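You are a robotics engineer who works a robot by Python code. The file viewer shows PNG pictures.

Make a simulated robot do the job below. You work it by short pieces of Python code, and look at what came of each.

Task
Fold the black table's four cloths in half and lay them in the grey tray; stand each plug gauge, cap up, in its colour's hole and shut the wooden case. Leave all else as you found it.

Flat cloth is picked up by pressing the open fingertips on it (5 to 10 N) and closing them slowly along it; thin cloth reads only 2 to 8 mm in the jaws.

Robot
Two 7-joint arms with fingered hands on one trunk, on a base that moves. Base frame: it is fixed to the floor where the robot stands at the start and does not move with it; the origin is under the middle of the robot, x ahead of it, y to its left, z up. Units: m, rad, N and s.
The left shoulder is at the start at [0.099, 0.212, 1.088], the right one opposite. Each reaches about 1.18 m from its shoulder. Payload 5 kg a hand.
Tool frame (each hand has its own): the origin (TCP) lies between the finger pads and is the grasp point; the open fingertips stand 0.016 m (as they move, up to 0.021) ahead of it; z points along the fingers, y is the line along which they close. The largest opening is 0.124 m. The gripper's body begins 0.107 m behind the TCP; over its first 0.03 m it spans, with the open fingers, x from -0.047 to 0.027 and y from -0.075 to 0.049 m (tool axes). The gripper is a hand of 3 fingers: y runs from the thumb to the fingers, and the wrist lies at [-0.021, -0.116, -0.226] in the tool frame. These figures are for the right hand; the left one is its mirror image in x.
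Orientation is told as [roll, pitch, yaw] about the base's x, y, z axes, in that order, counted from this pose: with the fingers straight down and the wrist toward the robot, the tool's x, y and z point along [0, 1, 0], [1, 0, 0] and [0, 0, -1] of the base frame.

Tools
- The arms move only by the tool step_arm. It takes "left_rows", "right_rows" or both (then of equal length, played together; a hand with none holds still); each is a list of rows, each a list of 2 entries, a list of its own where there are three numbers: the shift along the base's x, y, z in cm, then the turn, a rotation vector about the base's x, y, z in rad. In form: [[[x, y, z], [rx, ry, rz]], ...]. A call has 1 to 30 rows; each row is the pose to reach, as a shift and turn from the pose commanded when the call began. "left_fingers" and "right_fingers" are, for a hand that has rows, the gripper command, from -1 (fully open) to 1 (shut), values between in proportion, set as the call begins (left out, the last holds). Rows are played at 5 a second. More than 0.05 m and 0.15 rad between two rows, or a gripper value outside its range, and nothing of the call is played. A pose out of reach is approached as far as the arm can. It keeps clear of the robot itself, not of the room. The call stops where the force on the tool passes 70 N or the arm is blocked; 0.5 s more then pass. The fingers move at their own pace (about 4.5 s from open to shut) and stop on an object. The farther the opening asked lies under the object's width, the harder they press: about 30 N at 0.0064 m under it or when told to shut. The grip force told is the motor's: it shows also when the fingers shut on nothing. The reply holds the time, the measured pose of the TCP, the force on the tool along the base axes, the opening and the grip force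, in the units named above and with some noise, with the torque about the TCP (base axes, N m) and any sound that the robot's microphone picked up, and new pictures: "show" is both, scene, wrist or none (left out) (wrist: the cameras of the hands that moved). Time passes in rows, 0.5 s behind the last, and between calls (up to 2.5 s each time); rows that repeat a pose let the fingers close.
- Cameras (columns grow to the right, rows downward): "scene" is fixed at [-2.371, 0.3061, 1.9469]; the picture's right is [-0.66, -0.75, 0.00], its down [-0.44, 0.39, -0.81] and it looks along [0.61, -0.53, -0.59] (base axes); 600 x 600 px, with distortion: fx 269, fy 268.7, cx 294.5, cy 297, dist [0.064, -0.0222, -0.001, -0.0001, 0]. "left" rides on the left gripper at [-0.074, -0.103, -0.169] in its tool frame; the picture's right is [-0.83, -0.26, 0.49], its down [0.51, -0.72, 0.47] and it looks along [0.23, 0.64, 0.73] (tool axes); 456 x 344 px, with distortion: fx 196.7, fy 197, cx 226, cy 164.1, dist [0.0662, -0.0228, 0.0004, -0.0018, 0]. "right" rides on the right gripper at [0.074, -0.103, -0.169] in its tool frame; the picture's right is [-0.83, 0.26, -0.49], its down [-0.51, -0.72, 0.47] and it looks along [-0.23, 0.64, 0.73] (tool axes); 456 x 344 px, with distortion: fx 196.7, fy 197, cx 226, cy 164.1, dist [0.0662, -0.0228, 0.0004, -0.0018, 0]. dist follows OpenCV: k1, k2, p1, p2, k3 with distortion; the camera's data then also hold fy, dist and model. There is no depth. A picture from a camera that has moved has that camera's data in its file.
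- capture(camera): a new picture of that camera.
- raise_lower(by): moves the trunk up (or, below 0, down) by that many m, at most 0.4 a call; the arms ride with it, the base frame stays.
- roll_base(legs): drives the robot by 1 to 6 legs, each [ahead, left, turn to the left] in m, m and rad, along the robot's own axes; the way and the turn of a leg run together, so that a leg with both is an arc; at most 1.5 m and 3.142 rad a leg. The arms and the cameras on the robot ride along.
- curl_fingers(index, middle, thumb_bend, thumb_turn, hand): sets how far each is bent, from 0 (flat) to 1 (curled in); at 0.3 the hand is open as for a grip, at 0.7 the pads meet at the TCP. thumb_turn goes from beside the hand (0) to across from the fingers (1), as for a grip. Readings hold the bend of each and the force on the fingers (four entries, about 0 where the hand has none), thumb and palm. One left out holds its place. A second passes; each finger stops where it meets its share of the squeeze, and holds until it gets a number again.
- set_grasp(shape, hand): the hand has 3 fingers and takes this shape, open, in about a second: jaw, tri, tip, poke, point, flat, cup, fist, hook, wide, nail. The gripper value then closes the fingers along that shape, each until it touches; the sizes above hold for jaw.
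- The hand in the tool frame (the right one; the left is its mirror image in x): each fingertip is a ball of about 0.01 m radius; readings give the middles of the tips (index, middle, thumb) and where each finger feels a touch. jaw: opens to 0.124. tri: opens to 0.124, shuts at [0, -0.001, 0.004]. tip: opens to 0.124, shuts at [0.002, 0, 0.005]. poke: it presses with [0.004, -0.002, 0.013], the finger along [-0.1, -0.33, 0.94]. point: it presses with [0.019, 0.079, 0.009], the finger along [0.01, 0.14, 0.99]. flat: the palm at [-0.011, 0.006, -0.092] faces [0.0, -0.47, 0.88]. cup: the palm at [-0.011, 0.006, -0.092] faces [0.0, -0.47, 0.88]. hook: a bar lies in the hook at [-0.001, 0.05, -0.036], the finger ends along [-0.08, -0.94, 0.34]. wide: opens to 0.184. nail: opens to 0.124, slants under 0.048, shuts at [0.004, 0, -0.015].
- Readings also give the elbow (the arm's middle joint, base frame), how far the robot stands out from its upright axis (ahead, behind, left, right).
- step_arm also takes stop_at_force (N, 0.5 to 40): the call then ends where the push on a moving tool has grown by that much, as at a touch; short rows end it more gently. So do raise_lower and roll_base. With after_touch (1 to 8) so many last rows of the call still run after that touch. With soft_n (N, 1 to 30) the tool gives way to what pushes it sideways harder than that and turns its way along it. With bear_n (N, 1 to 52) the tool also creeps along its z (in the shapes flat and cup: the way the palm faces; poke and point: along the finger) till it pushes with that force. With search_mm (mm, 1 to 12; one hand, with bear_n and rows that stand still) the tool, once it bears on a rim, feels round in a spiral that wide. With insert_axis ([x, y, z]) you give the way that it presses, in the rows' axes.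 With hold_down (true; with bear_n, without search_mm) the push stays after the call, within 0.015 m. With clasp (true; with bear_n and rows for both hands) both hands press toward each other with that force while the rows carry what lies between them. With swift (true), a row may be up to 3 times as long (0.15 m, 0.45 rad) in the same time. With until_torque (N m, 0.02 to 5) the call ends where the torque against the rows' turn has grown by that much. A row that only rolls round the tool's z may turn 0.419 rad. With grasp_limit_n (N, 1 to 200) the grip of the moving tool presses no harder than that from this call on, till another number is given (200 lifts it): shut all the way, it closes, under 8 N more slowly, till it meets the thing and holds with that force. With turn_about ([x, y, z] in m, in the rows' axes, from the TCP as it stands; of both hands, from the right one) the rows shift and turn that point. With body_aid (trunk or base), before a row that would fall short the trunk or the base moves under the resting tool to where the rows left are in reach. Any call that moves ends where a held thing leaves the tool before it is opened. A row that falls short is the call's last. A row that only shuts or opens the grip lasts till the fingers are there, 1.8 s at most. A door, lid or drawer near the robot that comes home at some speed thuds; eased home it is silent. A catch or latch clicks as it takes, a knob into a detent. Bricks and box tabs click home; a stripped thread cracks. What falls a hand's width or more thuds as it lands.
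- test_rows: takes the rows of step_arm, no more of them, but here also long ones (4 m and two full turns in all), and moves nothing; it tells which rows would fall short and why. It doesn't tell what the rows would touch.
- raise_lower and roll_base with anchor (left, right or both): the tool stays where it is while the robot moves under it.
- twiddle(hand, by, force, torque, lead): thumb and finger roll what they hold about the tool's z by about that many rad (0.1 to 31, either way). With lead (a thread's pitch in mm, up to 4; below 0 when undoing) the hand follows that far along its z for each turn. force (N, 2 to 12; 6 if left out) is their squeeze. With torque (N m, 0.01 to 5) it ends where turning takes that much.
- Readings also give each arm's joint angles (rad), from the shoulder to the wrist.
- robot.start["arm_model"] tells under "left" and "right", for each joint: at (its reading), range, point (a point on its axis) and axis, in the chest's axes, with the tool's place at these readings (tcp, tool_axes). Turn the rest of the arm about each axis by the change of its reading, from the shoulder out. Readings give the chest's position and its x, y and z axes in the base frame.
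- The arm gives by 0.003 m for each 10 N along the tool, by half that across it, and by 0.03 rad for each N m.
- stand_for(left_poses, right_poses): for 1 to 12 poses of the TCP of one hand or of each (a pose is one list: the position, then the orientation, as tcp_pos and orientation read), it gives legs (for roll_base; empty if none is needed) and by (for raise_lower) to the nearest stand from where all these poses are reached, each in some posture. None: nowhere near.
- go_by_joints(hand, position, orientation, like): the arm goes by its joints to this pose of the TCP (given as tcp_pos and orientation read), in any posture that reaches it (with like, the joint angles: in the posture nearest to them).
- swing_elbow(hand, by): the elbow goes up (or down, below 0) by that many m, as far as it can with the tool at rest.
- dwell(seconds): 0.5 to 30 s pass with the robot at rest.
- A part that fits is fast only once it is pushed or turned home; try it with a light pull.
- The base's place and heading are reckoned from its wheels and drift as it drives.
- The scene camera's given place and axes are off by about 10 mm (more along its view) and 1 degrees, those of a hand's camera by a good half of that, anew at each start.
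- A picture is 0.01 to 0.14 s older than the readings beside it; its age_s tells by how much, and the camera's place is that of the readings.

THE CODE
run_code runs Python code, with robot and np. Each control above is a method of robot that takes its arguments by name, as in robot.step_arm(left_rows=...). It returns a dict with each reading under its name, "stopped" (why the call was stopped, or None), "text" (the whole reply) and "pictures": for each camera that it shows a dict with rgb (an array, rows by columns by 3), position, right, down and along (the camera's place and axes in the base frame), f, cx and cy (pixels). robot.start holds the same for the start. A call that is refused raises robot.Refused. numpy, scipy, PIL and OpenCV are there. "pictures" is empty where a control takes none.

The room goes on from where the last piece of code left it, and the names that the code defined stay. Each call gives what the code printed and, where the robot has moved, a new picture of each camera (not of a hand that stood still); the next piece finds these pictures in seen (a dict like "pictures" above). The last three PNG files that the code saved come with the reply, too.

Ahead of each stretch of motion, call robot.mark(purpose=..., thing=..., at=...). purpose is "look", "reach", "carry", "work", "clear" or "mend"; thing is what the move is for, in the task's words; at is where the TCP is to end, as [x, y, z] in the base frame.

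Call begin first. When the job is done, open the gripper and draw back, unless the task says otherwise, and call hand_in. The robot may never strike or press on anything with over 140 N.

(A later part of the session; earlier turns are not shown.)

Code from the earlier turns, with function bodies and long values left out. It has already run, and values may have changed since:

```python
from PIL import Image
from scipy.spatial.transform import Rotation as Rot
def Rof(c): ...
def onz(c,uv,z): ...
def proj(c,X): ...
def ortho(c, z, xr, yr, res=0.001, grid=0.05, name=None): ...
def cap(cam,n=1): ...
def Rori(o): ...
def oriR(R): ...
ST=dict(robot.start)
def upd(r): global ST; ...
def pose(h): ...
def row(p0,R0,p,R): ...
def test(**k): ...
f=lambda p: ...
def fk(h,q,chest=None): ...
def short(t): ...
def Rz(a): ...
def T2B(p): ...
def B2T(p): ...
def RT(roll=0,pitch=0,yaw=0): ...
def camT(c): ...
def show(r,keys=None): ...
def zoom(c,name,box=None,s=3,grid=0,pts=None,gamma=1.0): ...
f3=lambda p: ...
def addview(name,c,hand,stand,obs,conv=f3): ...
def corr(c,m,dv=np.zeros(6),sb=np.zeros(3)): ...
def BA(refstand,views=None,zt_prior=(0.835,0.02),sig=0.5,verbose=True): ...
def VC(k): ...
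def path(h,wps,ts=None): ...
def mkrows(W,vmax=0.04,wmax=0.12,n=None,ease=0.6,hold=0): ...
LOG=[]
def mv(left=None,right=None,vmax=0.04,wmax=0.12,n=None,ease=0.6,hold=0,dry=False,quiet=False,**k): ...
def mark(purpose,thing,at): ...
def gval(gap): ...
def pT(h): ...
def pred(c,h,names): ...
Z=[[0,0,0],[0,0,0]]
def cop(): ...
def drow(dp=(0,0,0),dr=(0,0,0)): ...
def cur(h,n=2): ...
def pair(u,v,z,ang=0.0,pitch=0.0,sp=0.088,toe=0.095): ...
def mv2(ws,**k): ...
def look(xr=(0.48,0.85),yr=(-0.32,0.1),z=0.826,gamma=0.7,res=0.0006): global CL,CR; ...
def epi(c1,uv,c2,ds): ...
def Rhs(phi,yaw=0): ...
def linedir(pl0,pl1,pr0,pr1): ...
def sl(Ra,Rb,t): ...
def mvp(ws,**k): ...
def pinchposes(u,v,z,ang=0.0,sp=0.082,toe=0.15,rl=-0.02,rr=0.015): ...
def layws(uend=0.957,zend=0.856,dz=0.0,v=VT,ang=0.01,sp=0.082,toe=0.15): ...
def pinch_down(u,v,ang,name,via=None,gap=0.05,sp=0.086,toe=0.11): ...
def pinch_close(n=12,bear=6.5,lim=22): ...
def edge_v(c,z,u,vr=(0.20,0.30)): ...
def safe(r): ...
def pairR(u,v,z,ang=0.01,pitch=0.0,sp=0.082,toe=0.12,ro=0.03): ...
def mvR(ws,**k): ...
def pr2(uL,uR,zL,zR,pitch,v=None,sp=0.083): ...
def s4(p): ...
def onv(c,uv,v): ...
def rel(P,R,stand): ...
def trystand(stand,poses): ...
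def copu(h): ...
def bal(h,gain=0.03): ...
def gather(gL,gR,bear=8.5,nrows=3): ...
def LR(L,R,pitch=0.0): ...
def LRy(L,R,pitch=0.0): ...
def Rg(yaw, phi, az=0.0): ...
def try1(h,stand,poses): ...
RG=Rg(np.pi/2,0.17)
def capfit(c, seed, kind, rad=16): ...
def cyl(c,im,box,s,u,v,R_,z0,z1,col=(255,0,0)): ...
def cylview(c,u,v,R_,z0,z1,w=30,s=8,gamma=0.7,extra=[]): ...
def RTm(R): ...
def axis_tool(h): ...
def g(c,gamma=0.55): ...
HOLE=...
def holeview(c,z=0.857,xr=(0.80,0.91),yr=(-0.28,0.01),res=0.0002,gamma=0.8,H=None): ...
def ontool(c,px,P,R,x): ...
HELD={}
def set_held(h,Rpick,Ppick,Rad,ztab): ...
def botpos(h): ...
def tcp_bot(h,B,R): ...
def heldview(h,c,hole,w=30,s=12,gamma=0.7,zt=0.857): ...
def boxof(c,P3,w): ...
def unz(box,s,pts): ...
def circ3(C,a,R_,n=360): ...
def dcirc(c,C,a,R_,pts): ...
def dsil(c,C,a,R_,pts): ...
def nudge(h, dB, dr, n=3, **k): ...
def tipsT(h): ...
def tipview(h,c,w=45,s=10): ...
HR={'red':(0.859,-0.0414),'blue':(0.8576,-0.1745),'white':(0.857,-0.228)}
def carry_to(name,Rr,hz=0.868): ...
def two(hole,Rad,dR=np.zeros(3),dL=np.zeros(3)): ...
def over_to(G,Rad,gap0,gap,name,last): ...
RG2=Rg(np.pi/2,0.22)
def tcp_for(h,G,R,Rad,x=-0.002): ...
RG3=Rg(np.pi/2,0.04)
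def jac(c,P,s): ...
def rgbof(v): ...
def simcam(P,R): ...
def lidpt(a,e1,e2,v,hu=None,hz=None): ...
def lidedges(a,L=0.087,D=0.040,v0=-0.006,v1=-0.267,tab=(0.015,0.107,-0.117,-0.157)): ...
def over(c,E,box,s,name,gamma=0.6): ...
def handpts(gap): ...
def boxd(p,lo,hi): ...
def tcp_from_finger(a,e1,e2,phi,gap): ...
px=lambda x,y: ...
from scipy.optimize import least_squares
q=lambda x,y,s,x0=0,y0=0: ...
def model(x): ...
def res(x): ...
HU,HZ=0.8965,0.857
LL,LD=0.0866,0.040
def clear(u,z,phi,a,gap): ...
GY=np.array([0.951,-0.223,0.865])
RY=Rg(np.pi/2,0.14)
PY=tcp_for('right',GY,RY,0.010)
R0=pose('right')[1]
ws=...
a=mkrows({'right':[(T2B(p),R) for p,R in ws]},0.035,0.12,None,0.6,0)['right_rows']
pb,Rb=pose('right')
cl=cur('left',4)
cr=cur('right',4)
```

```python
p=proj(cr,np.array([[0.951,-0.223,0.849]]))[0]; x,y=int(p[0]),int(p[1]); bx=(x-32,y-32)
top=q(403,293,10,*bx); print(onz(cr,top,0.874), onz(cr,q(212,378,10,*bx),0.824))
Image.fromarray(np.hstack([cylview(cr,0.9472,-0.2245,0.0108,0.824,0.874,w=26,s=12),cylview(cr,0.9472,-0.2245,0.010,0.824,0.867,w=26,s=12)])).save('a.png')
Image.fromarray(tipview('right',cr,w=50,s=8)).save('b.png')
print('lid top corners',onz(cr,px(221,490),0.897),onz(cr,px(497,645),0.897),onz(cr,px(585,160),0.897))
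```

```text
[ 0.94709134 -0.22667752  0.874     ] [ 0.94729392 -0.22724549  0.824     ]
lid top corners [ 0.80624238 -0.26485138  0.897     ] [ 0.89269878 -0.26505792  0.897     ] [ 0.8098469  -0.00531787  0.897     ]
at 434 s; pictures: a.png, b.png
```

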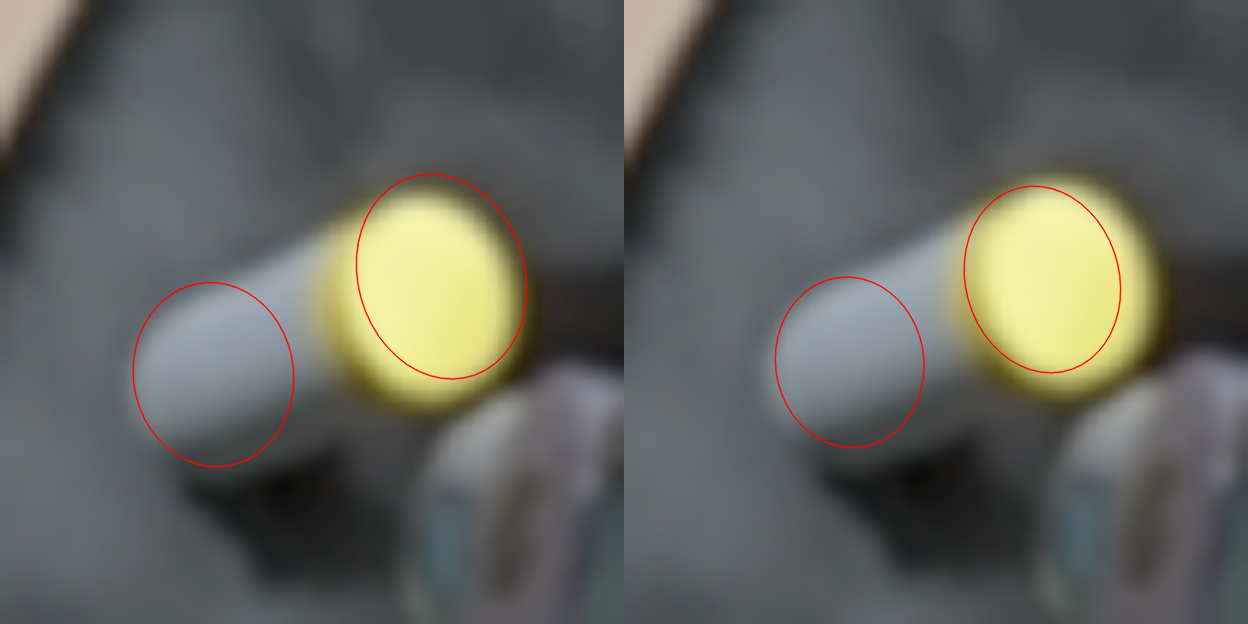

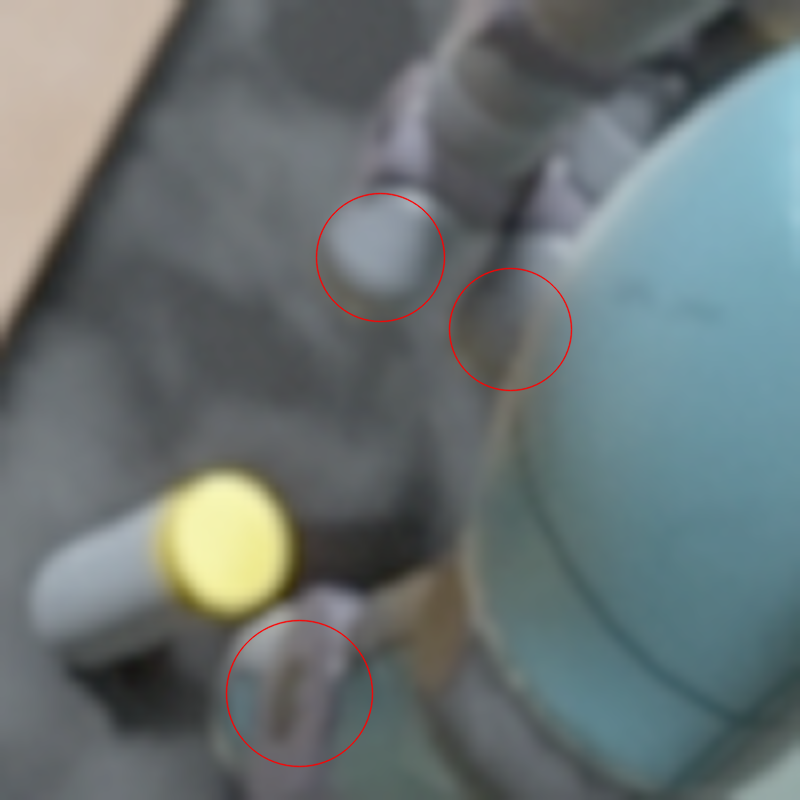

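```python
GY=np.array([0.9472,-0.2268,0.8625]); PY=tcp_for('right',GY,RY,0.010); print(PY)
mark('reach','yellow plug gauge',PY)
r=mv(right=[(PY+[-0.0005,0,0.022],RY),(PY,RY)],n=5,right_fingers=gval(0.032))
cr=cur('right',4); cl=cur('left',3)
p=tipview('right',cr,w=40,s=8)
Image.fromarray(np.hstack([p,cylview(cr,GY[0],GY[1],0.0108,0.824,0.874,w=40,s=8)])).save('a.png')
zoom(cl,'l.png',(235,0,305,60),12,gamma=0.6)
print(tipsT('right'),ST['right_fingertips'])
```

```text
[ 0.9446614  -0.2288      0.86618178]
t 435.4 stopped: None
left T [0.7395 0.1597 0.9602] ori [ 0.002  0.005 -0.6  ] F [0.1 0.4 0.2] gap 0.0339 grip 0.1 ff [0.0, 0.0, 0.0, 0.0, 0.1, 0.0] elbow [0.41 0.61 1.13]
right T [ 0.9451 -0.2289  0.8664] ori [-0.145  0.007  1.573] F [0.  0.5 0.3] gap 0.0318 grip 0.0 ff [0.0, 0.0, 0.1, 0.0, 0.0, 0.0] elbow [ 0.52 -0.51  1.11]
base T [ 0.047 -0.002] 0.0167
  > right joints allow a turn about the tool's z of: [4.014, -1.92]
[[ 0.93712369 -0.20433135  0.85981099]
 [ 0.96246786 -0.20226371  0.86268988]
 [ 0.94611879 -0.25568939  0.86359245]] [[0.0088, 0.0246, 0.0052], [-0.0167, 0.0266, 0.006], [-0.0005, -0.0268, 0.0031]]
at 435 s; pictures: scene, right, a.png, l.png
```

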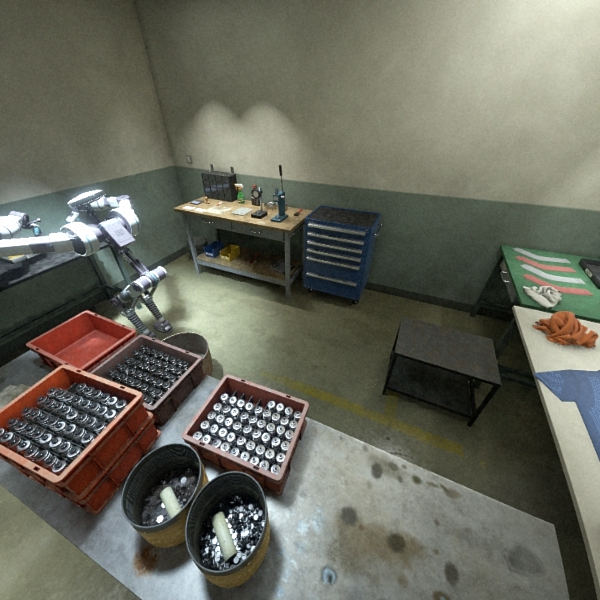

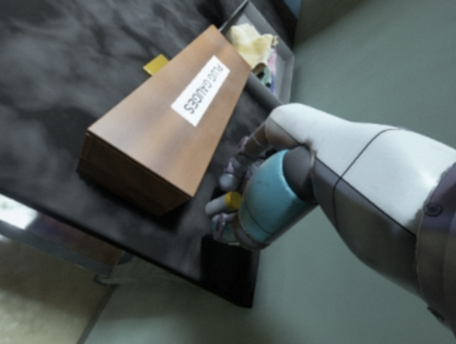

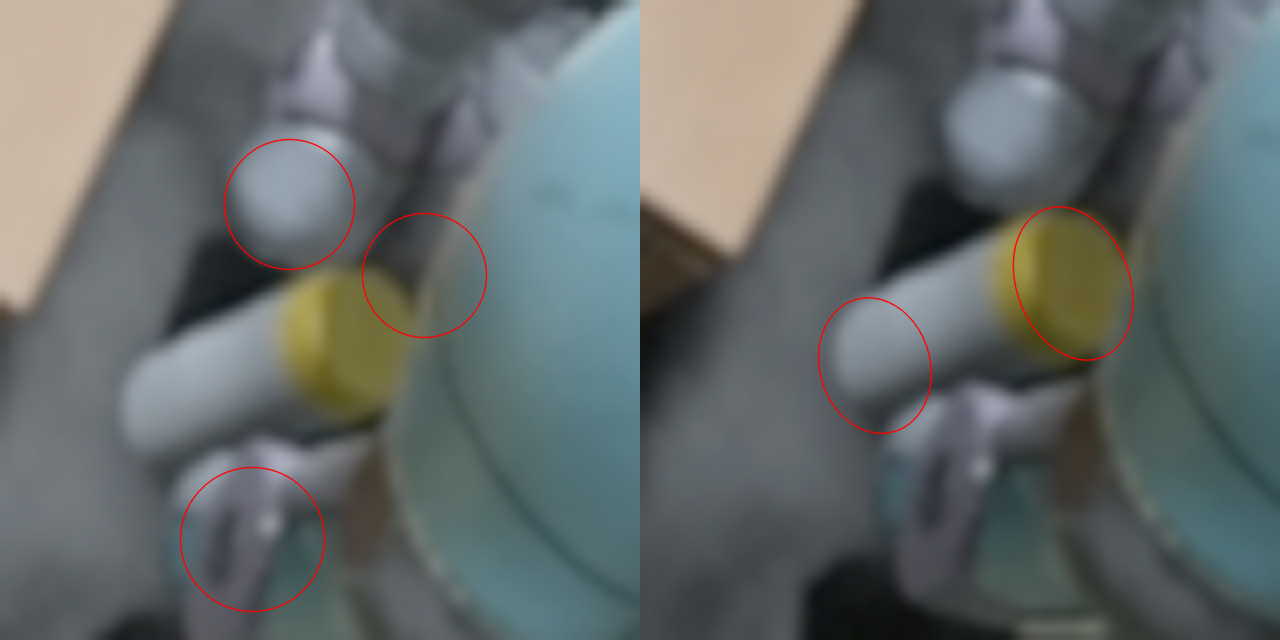

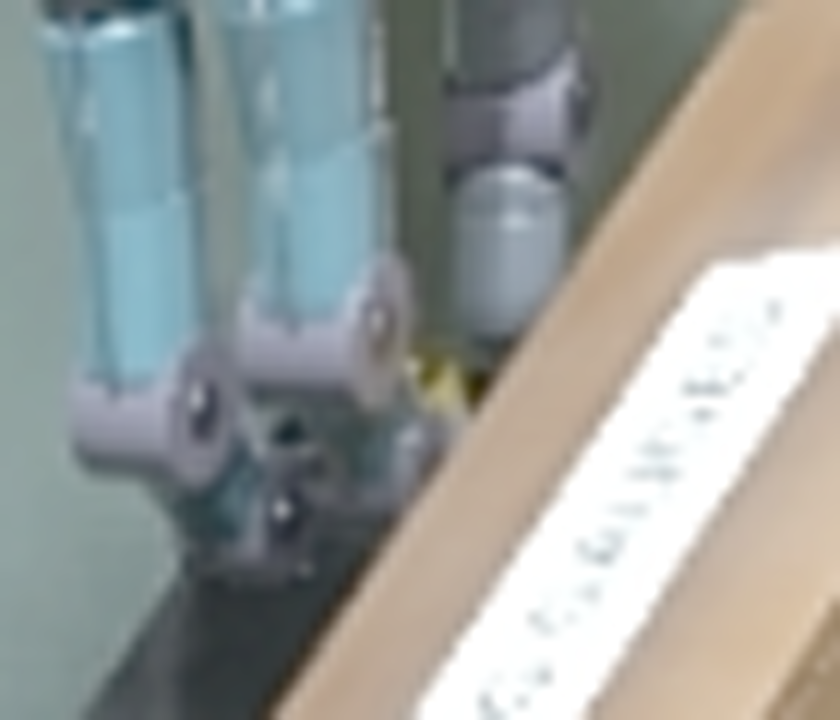

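```python
mark('reach','yellow plug gauge',PY)
r=robot.step_arm(right_rows=[Z]*5,right_fingers=gval(0.010),grasp_limit_n=15); LOG.append(r); show(r)
print(r.get('right_touch'),r['right_fingertips'])
cr=cur('right',4)
Image.fromarray(np.hstack([tipview('right',cr,w=40,s=8),cylview(cr,GY[0],GY[1],0.0108,0.824,0.874,w=40,s=8)])).save('a.png')
try: print(axis_tool('right'))
except Exception as e: print(e)
```

```text
t 437.2 stopped: None
left T [0.7397 0.1597 0.9601] ori [ 0.002  0.007 -0.6  ] F [0.2 0.1 0.1] gap 0.0339 grip 0.0 ff [0.0, 0.1, 0.1, 0.0, 0.0, 0.0] elbow [0.41 0.61 1.13]
right T [ 0.9454 -0.2291  0.8659] ori [-0.143  0.007  1.573] F [0.3 0.3 0.2] gap 0.0126 grip 8.6 ff [3.9, 3.8, 0.0, 0.0, 6.3, 0.1] elbow [ 0.52 -0.51  1.11]
base T [ 0.047 -0.002] 0.0167
  > right joints allow a turn about the tool's z of: [4.014, -1.92]
[[0.0041, 0.0076, 0.0055], [-0.0097, 0.0102, 0.0039], [-0.0011, -0.0076, 0.0033]] [[0.0093, 0.0134, 0.0035], [-0.016, 0.0147, 0.0061], [0.0007, -0.0162, 0.0028]]
(array([-0.00411491,  0.00192089]), np.float64(0.009986839922736124), np.float64(0.004233333333333333))
at 437 s; pictures: scene, right, a.png
```

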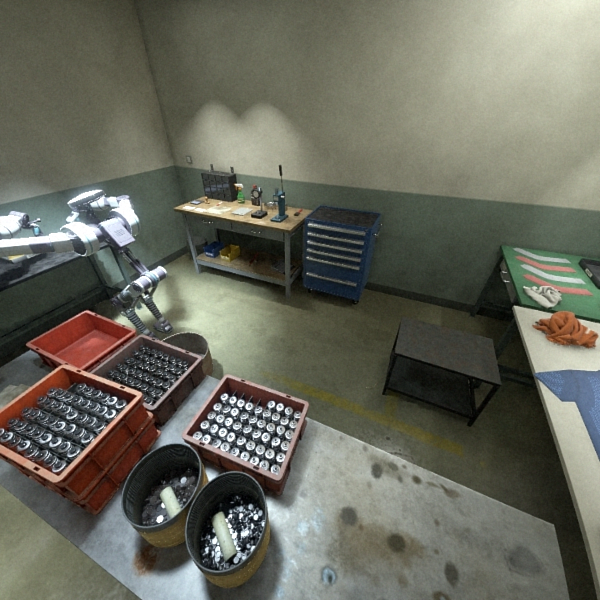

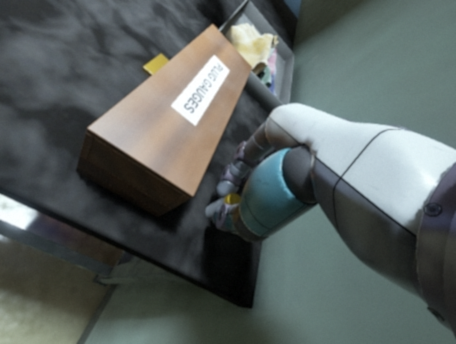

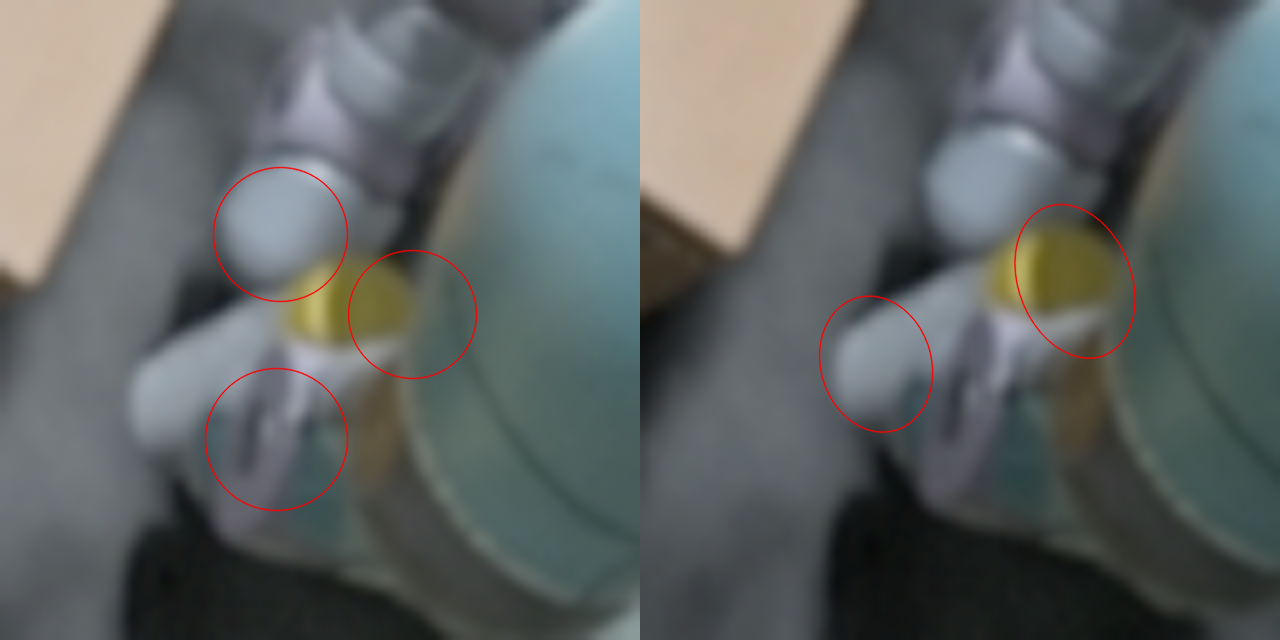

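```python
set_held('right',pose('right')[1],pT('right'),0.010,0.824)
def tcp_from_thumb(a,e1,e2,phi,gap):
    f=lidpt(a,e1,e2,0)[[0,2]]; h=gap/2+0.010
    y=np.array([np.cos(phi),np.sin(phi)]); zz=np.array([np.sin(phi),-np.cos(phi)])
    return f+h*y-0.003*zz
def openpath(VL,gap=0.048,verbose=True):
    K=[('t',0,0.1000,0.0040,48),('t',10,0.1000,0.0048,38),('t',22,0.1000,0.0048,26),('t',35,0.1000,0.0048,13),('t',48,0.1000,0.0048,1),('t',60,0.1000,0.0048,-6),
       ('f',76,0.072,0.050,-6),('f',86,0.079,0.050,-3),('f',94,0.079,0.050,-1),('f',99.3,0.078,0.052,0)]
    W=[]
    for m,a,e1,e2,phi in K:
        a,phi=np.radians(a),np.radians(phi); u,z=(tcp_from_thumb if m=='t' else tcp_from_finger)(a,e1,e2,phi,gap)
        F,T=clear(u,z,phi,a,gap); W.append((np.array([u,VL,z]),RT(0,-phi,0)))
        if verbose: print(round(np.degrees(a)),'tcp %.4f %.4f'%(u,z),'F lid/tab',np.round(np.array(F[:2])*1e3,1),'T lid/tab/body/gauge',np.round(np.array(T[:4])*1e3,1),'thumb e',np.round(T[4],4))
    return W
VL=-0.131; WO=openpath(VL)
RL48=RT(0,-np.radians(48),0)
LAPP=[(np.array([0.748,0.03,0.945]),Rg(-0.32,0.42)),(np.array([0.765,-0.095,0.905]),Rg(-0.05,0.78)),(np.array([0.787,VL,0.890]),RL48)]
p0=pT('right'); R0=pose('right')[1]
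RW=[(p0+[0,0,0.035],R0),(np.array([0.942,-0.250,0.955]),R0),(np.array([0.930,-0.295,1.02]),R0)]
print(test(right=[(T2B(p),R) for p,R in RW]))
print(test(left=[(T2B(p),R) for p,R in LAPP+WO[:4]]))
L_=LAPP+WO; R_=RW+[RW[-1]]*len(WO)
print(test(left=[(T2B(p),R) for p,R in L_],right=[(T2B(p),R) for p,R in R_]))
```

```text
{'c': array([-0.00411491,  0.00192089,  0.00423333]), 'up': array([-0.14250964, -0.00699994, -0.98976866]), 'bot': array([0.00134078, 0.00218887, 0.04212459]), 'R': 0.01} 0.009986839922736124
0 tcp 0.8170 0.8883 F lid/tab [ 3.2 38.5] T lid/tab/body/gauge [ 3.4 -0.4  4.1 38.5] thumb e [0.1   0.004]
10 tcp 0.8238 0.9024 F lid/tab [ 4.  39.1] T lid/tab/body/gauge [ 3.4 -1.2 14.7 36.1] thumb e [0.1    0.0048]
22 tcp 0.8348 0.9165 F lid/tab [ 4.  39.1] T lid/tab/body/gauge [ 3.4 -1.2 32.1 31.8] thumb e [0.1    0.0048]
35 tcp 0.8498 0.9289 F lid/tab [ 4.  39.1] T lid/tab/body/gauge [ 3.4 -1.2 51.3 33.3] thumb e [0.1    0.0048]
48 tcp 0.8671 0.9381 F lid/tab [ 4.8 39.1] T lid/tab/body/gauge [ 3.4 -1.1 67.5 40.9] thumb e [0.1    0.0048]
60 tcp 0.8848 0.9454 F lid/tab [ 8.6 39.3] T lid/tab/body/gauge [ 3.4 -0.6 79.  51. ] thumb e [0.1    0.0048]
76 tcp 0.8943 0.9475 F lid/tab [-0. 25.] T lid/tab/body/gauge [ 6.9 18.  81.1 53.1] thumb e [ 0.0971 -0.0132]
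86 tcp 0.9072 0.9461 F lid/tab [ 0.  22.7] T lid/tab/body/gauge [ 7.5 22.  77.9 49.9] thumb e [ 0.0893 -0.0172]
94 tcp 0.9180 0.9379 F lid/tab [ 0.  22.7] T lid/tab/body/gauge [ 8.  24.1 68.5 40.7] thumb e [ 0.0774 -0.018 ]
99 tcp 0.9264 0.9306 F lid/tab [ 2.  24.9] T lid/tab/body/gauge [ 5.4 25.  60.6 34.3] thumb e [ 0.069  -0.0154]
every row is in reach
right fingertips at the last pose, as now bent (base frame): [[0.953, 0.135, 1.015], [0.975, 0.146, 1.017], [0.973, 0.111, 1.017]]
every row is in reach
left fingertips at the last pose, as now bent (base frame): [[0.854, 0.244, 0.929], [0.843, 0.266, 0.929], [0.803, 0.23, 0.919]]
every row is in reach
left fingertips at the last pose, as now bent (base frame): [[0.923, 0.276, 0.925], [0.912, 0.299, 0.925], [0.871, 0.262, 0.927]]
right fingertips at the last pose, as now bent (base frame): [[0.953, 0.135, 1.015], [0.975, 0.146, 1.017], [0.973, 0.111, 1.017]]
at 437 s; pictures: scene
```

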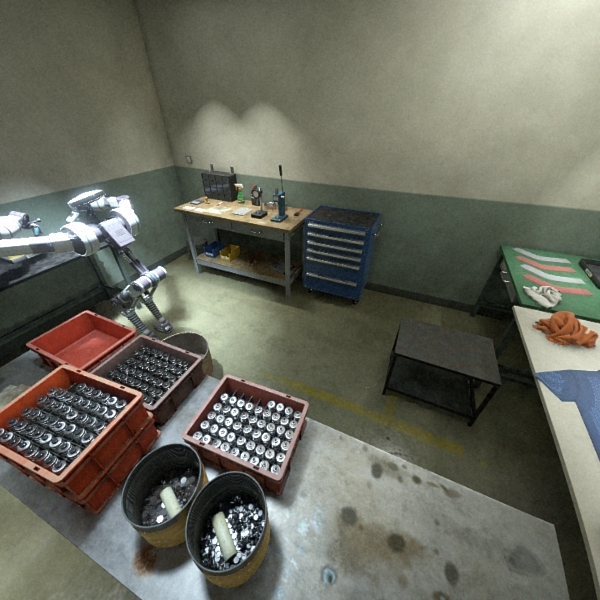

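```python
mark('carry','yellow plug gauge',RW[-1][0])
r=mv(right=RW,vmax=0.03); print(r.get('right_touch'))
assert r['stopped'] is None and r['right_gripper_force']>4
mark('reach','lid of the wooden case',WO[0][0])
r=mv(left=LAPP,vmax=0.035,left_fingers=gval(0.060))
cl=cur('left',3); cr=cur('right',3)
E0=lidedges(0,LL,LD,-0.0026,-0.265,(0.0148,0.1033,-0.1135,-0.1545))
over(cl,E0[:16],(100,60,456,344),4,'a.png'); zoom(cr,'r.png',None,3,gamma=0.6)
print(tipsT('left'))
```

```text
t 439.3 stopped: None
left T [0.7402 0.1599 0.9596] ori [ 0.003  0.002 -0.6  ] F [ 0.3 -0.   0.1] gap 0.0339 grip 0.1 ff [0.0, 0.0, 0.1, 0.0, 0.1, 0.0] elbow [0.41 0.61 1.13]
right T [ 0.9296 -0.295   1.0199] ori [-0.143  0.005  1.573] F [-0.   0.4 -1. ] gap 0.0125 grip 11.1 ff [6.2, 5.9, 0.0, 0.0, 8.4, 0.0] elbow [ 0.5  -0.53  1.17]
base T [ 0.047 -0.002] 0.0167
  > right joints allow a turn about the tool's z of: [4.189, -1.745]
[[0.0034, 0.0088, 0.0045], [-0.0098, 0.0106, 0.004], [-0.0006, -0.0086, 0.0031]]
t 442.3 stopped: None
left T [ 0.7865 -0.1312  0.8901] ori [-0.003 -0.838  0.002] F [ 0.4 -0.1  0.5] gap 0.0595 grip 0.1 ff [0.1, 0.0, 0.0, 0.0, 0.0, 0.0] elbow [0.6  0.33 1.01]
right T [ 0.9297 -0.2949  1.0202] ori [-0.143  0.007  1.573] F [ 0.2  0.  -1. ] gap 0.0139 grip 14.5 ff [5.9, 6.7, 0.1, 0.0, 10.4, 0.0] elbow [ 0.5  -0.53  1.17]
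base T [ 0.047 -0.002] 0.0167
  > left joints allow a turn about the tool's z of: [1.92, -0.349]
[[ 0.81633098 -0.1400656   0.91604453]
 [ 0.81739341 -0.1144657   0.91626077]
 [ 0.76097707 -0.13045374  0.85660509]]
at 442 s; pictures: scene, right, left, a.png, r.png
```

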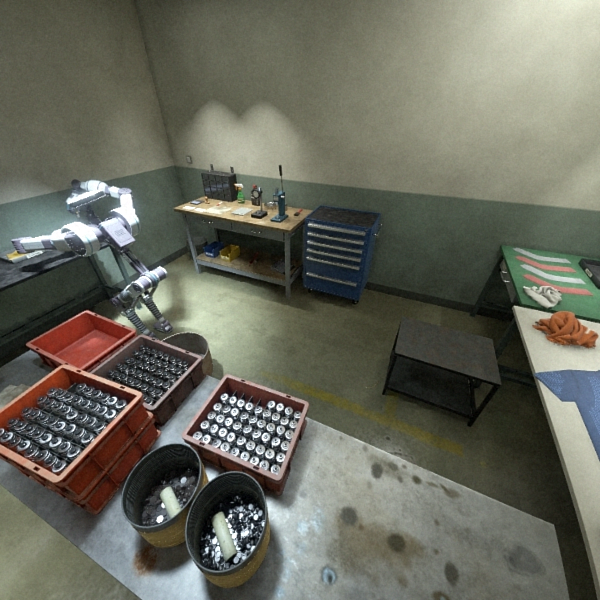

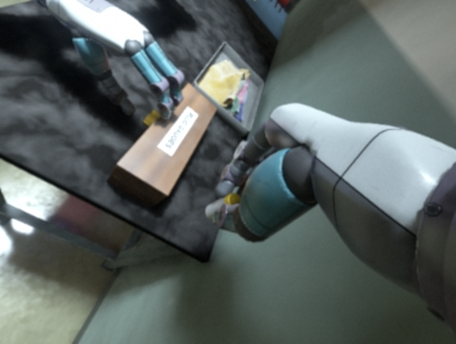

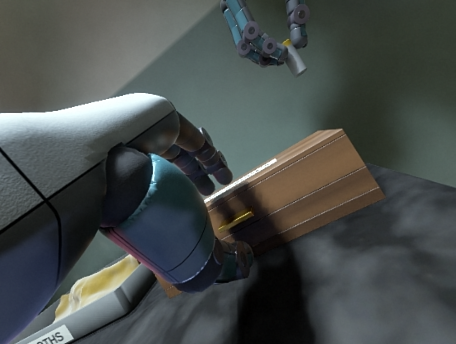

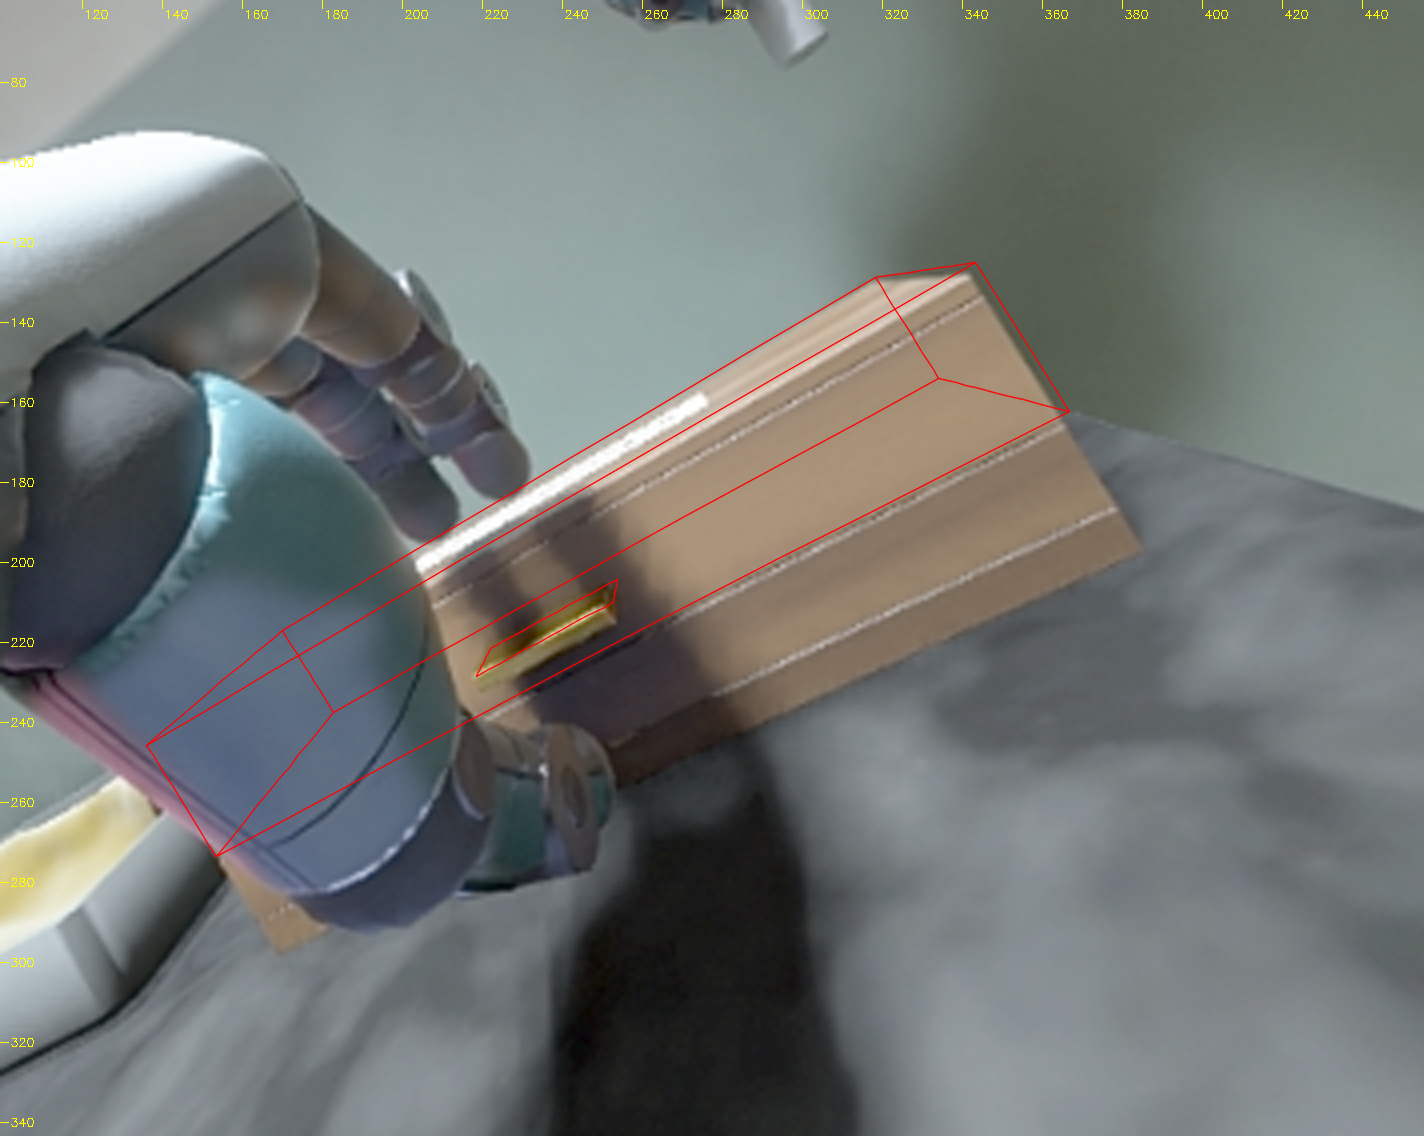

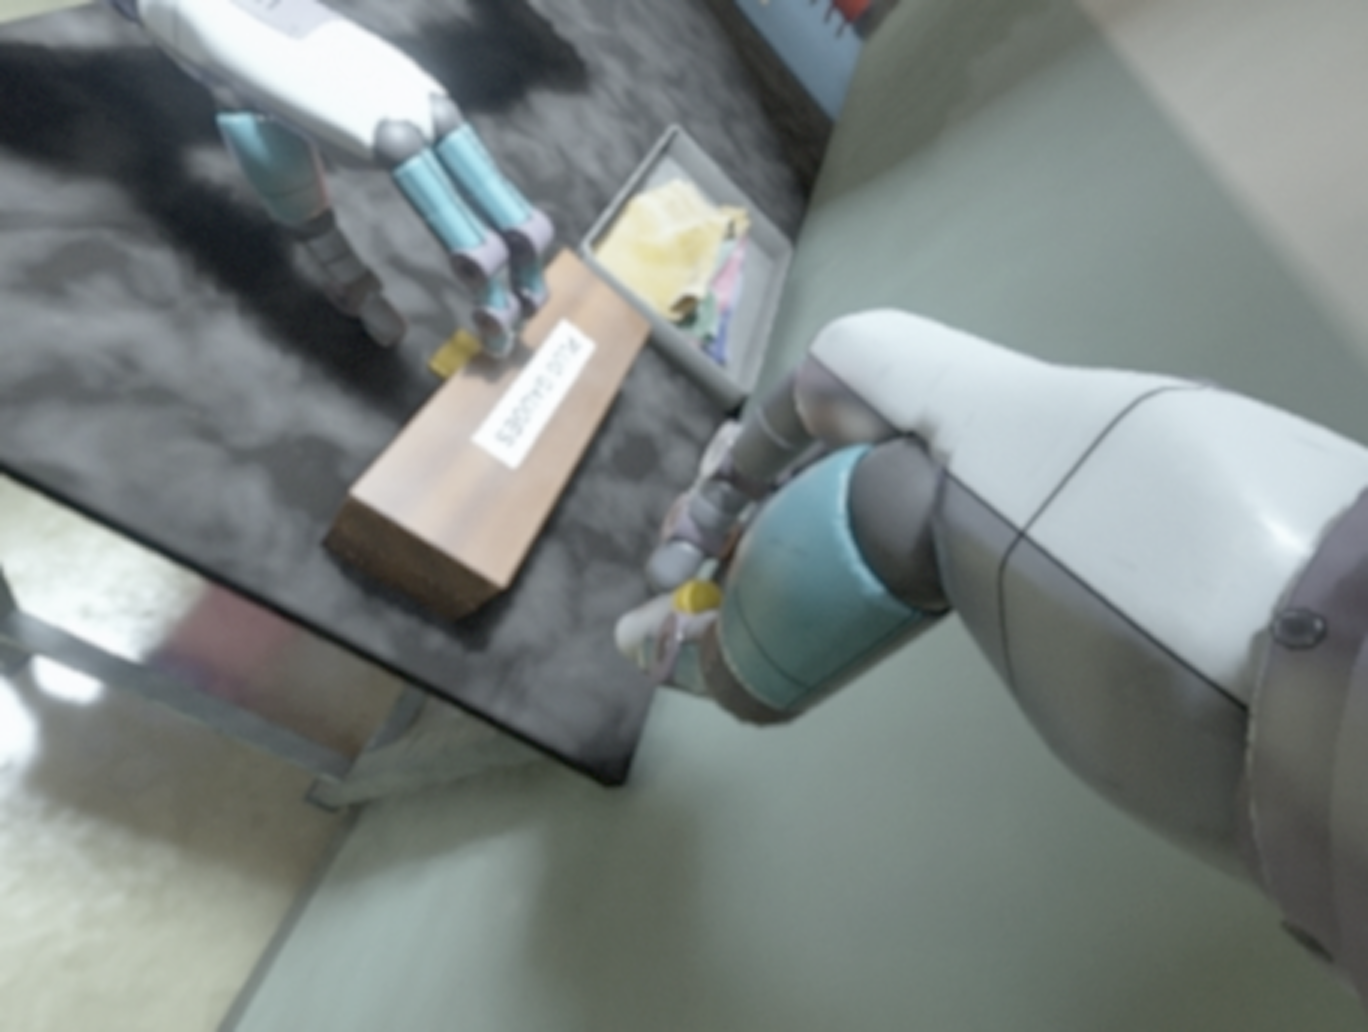

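```python
cl=cur('left',6)
qq=lambda x,y:q(x,y,4,100,60)
v0,v1=-0.0026,-0.2652; uf=HU-LL
pts=[((uf,v1,0.897),qq(970,276)),((uf,v1,0.857),qq(1066,421)),((uf,v1,0.824),qq(1143,549)),((uf,v0,0.824),qq(278,952)),((HU,v1,0.897),qq(877,280)),((HU-0.1033,-0.1545,0.8718),qq(615,622)),((HU-0.1033,-0.1135,0.8718),qq(480,690))]
f=lambda d: np.concatenate([proj(cl,np.array(P)+d)[0]-uv for P,uv in pts])
s=least_squares(f,np.zeros(3),x_scale=0.001); print(s.x,np.round(s.fun,1)); dL=s.x
b=botpos('right'); print(b)
Image.fromarray(np.hstack([tipview('left',cl,w=55,s=6),cylview(cl,b[0],b[1],0.010,b[2],b[2]+0.05,w=33,s=10)])).save('a.png')
Image.fromarray(cylview(cr,b[0],b[1],0.010,b[2],b[2]+0.05,w=33,s=10)).save('b.png')
```

```text
[ 0.00165309  0.0016839  -0.00313442] [ 0.8  0.5  0.   1.   0.4 -0.5 -0.4  1.  -0.6  1.9 -0.2 -2.2 -0.3 -1. ]
[ 0.9343344  -0.29301976  0.9783    ]
at 442 s; pictures: a.png, b.png
```

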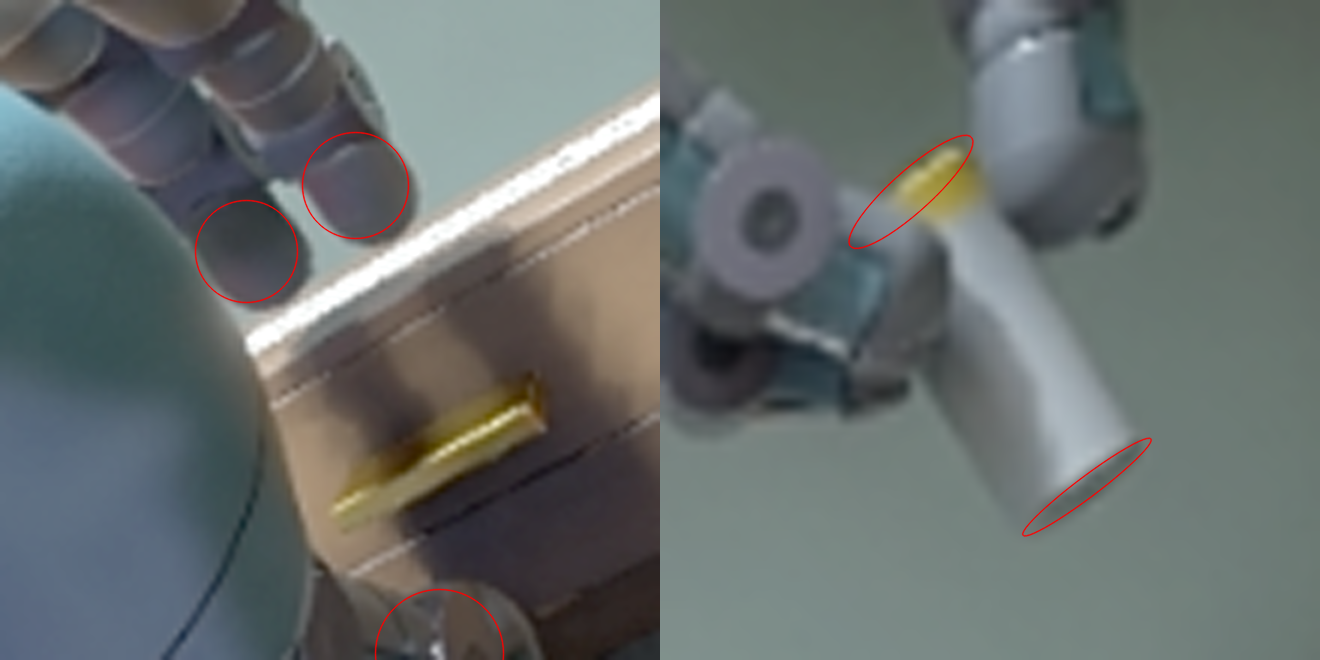

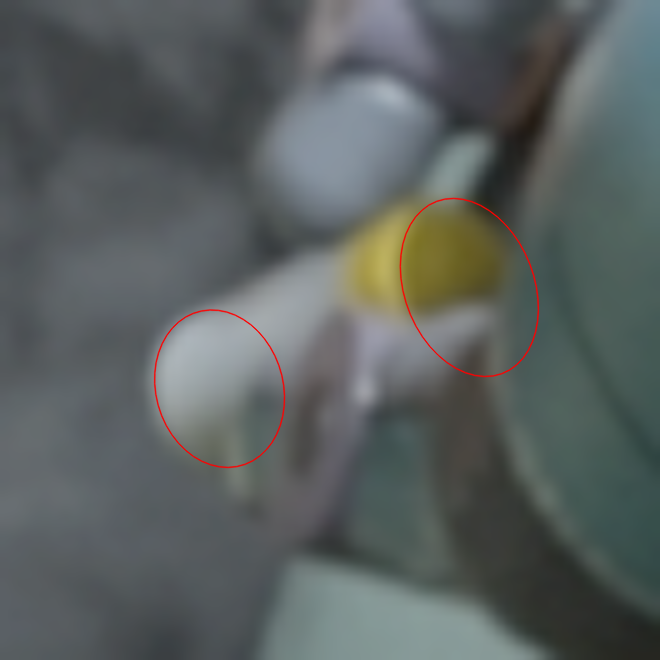

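```python
WO2=[(p+np.array([0.001,0,-0.002])*(1-0.05*i),R) for i,(p,R) in enumerate(WO)]
mark('reach','lid of the wooden case',(0.819,VL,0.8845))
r=mv(left=[(np.array([0.803,VL,0.886]),RL48),(np.array([0.819,VL,0.8845]),RL48)],n=4)
assert r['stopped'] is None and max(r['left_finger forces'])<1.5
mark('work','lid of the wooden case',WO2[-1][0])
r=mv(left=WO2,n=30,ease=0.7,left_fingers=gval(0.049),stop_at_force=8)
cl=cur('left',3); cr=cur('right',3)
zoom(cl,'l.png',None,3,gamma=0.6); zoom(cr,'r.png',None,3,gamma=0.6)
print(tipsT('left'))
```

```text
t 443.5 stopped: None
left T [ 0.8192 -0.1303  0.8847] ori [-0.002 -0.836  0.002] F [0.7 0.2 0.6] gap 0.0595 grip 0.0 ff [0.1, 0.0, 0.0, 0.0, 0.0, 0.1] elbow [0.6  0.33 1.01]
right T [ 0.9296 -0.2948  1.0203] ori [-0.143  0.007  1.573] F [ 0.2  0.4 -0.9] gap 0.013 grip 14.0 ff [5.3, 6.2, 0.0, 0.0, 10.5, 0.1] elbow [ 0.5  -0.53  1.17]
base T [ 0.047 -0.002] 0.0167
  > left joints allow a turn about the tool's z of: [1.92, -0.524]
t 450.7 stopped: None
left T [ 0.927  -0.1315  0.93  ] ori [ 0.003  0.002 -0.001] F [0.4 0.5 0.5] gap 0.0499 grip 0.1 ff [0.1, 0.0, 0.0, 0.1, 0.1, 0.0] elbow [0.62 0.28 1.07]
right T [ 0.9295 -0.2951  1.0202] ori [-0.143  0.007  1.573] F [ 0.4  0.  -1.3] gap 0.013 grip 13.8 ff [5.4, 5.3, 0.0, 0.1, 10.4, 0.0] elbow [ 0.5  -0.53  1.17]
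base T [ 0.047 -0.002] 0.0167
  > left joints allow a turn about the tool's z of: [2.269, -1.047]
[[ 0.9605651  -0.13991058  0.92530763]
 [ 0.96239662 -0.11591221  0.92507603]
 [ 0.89157674 -0.1320202   0.92596903]]
at 451 s; pictures: scene, left, l.png, r.png
```

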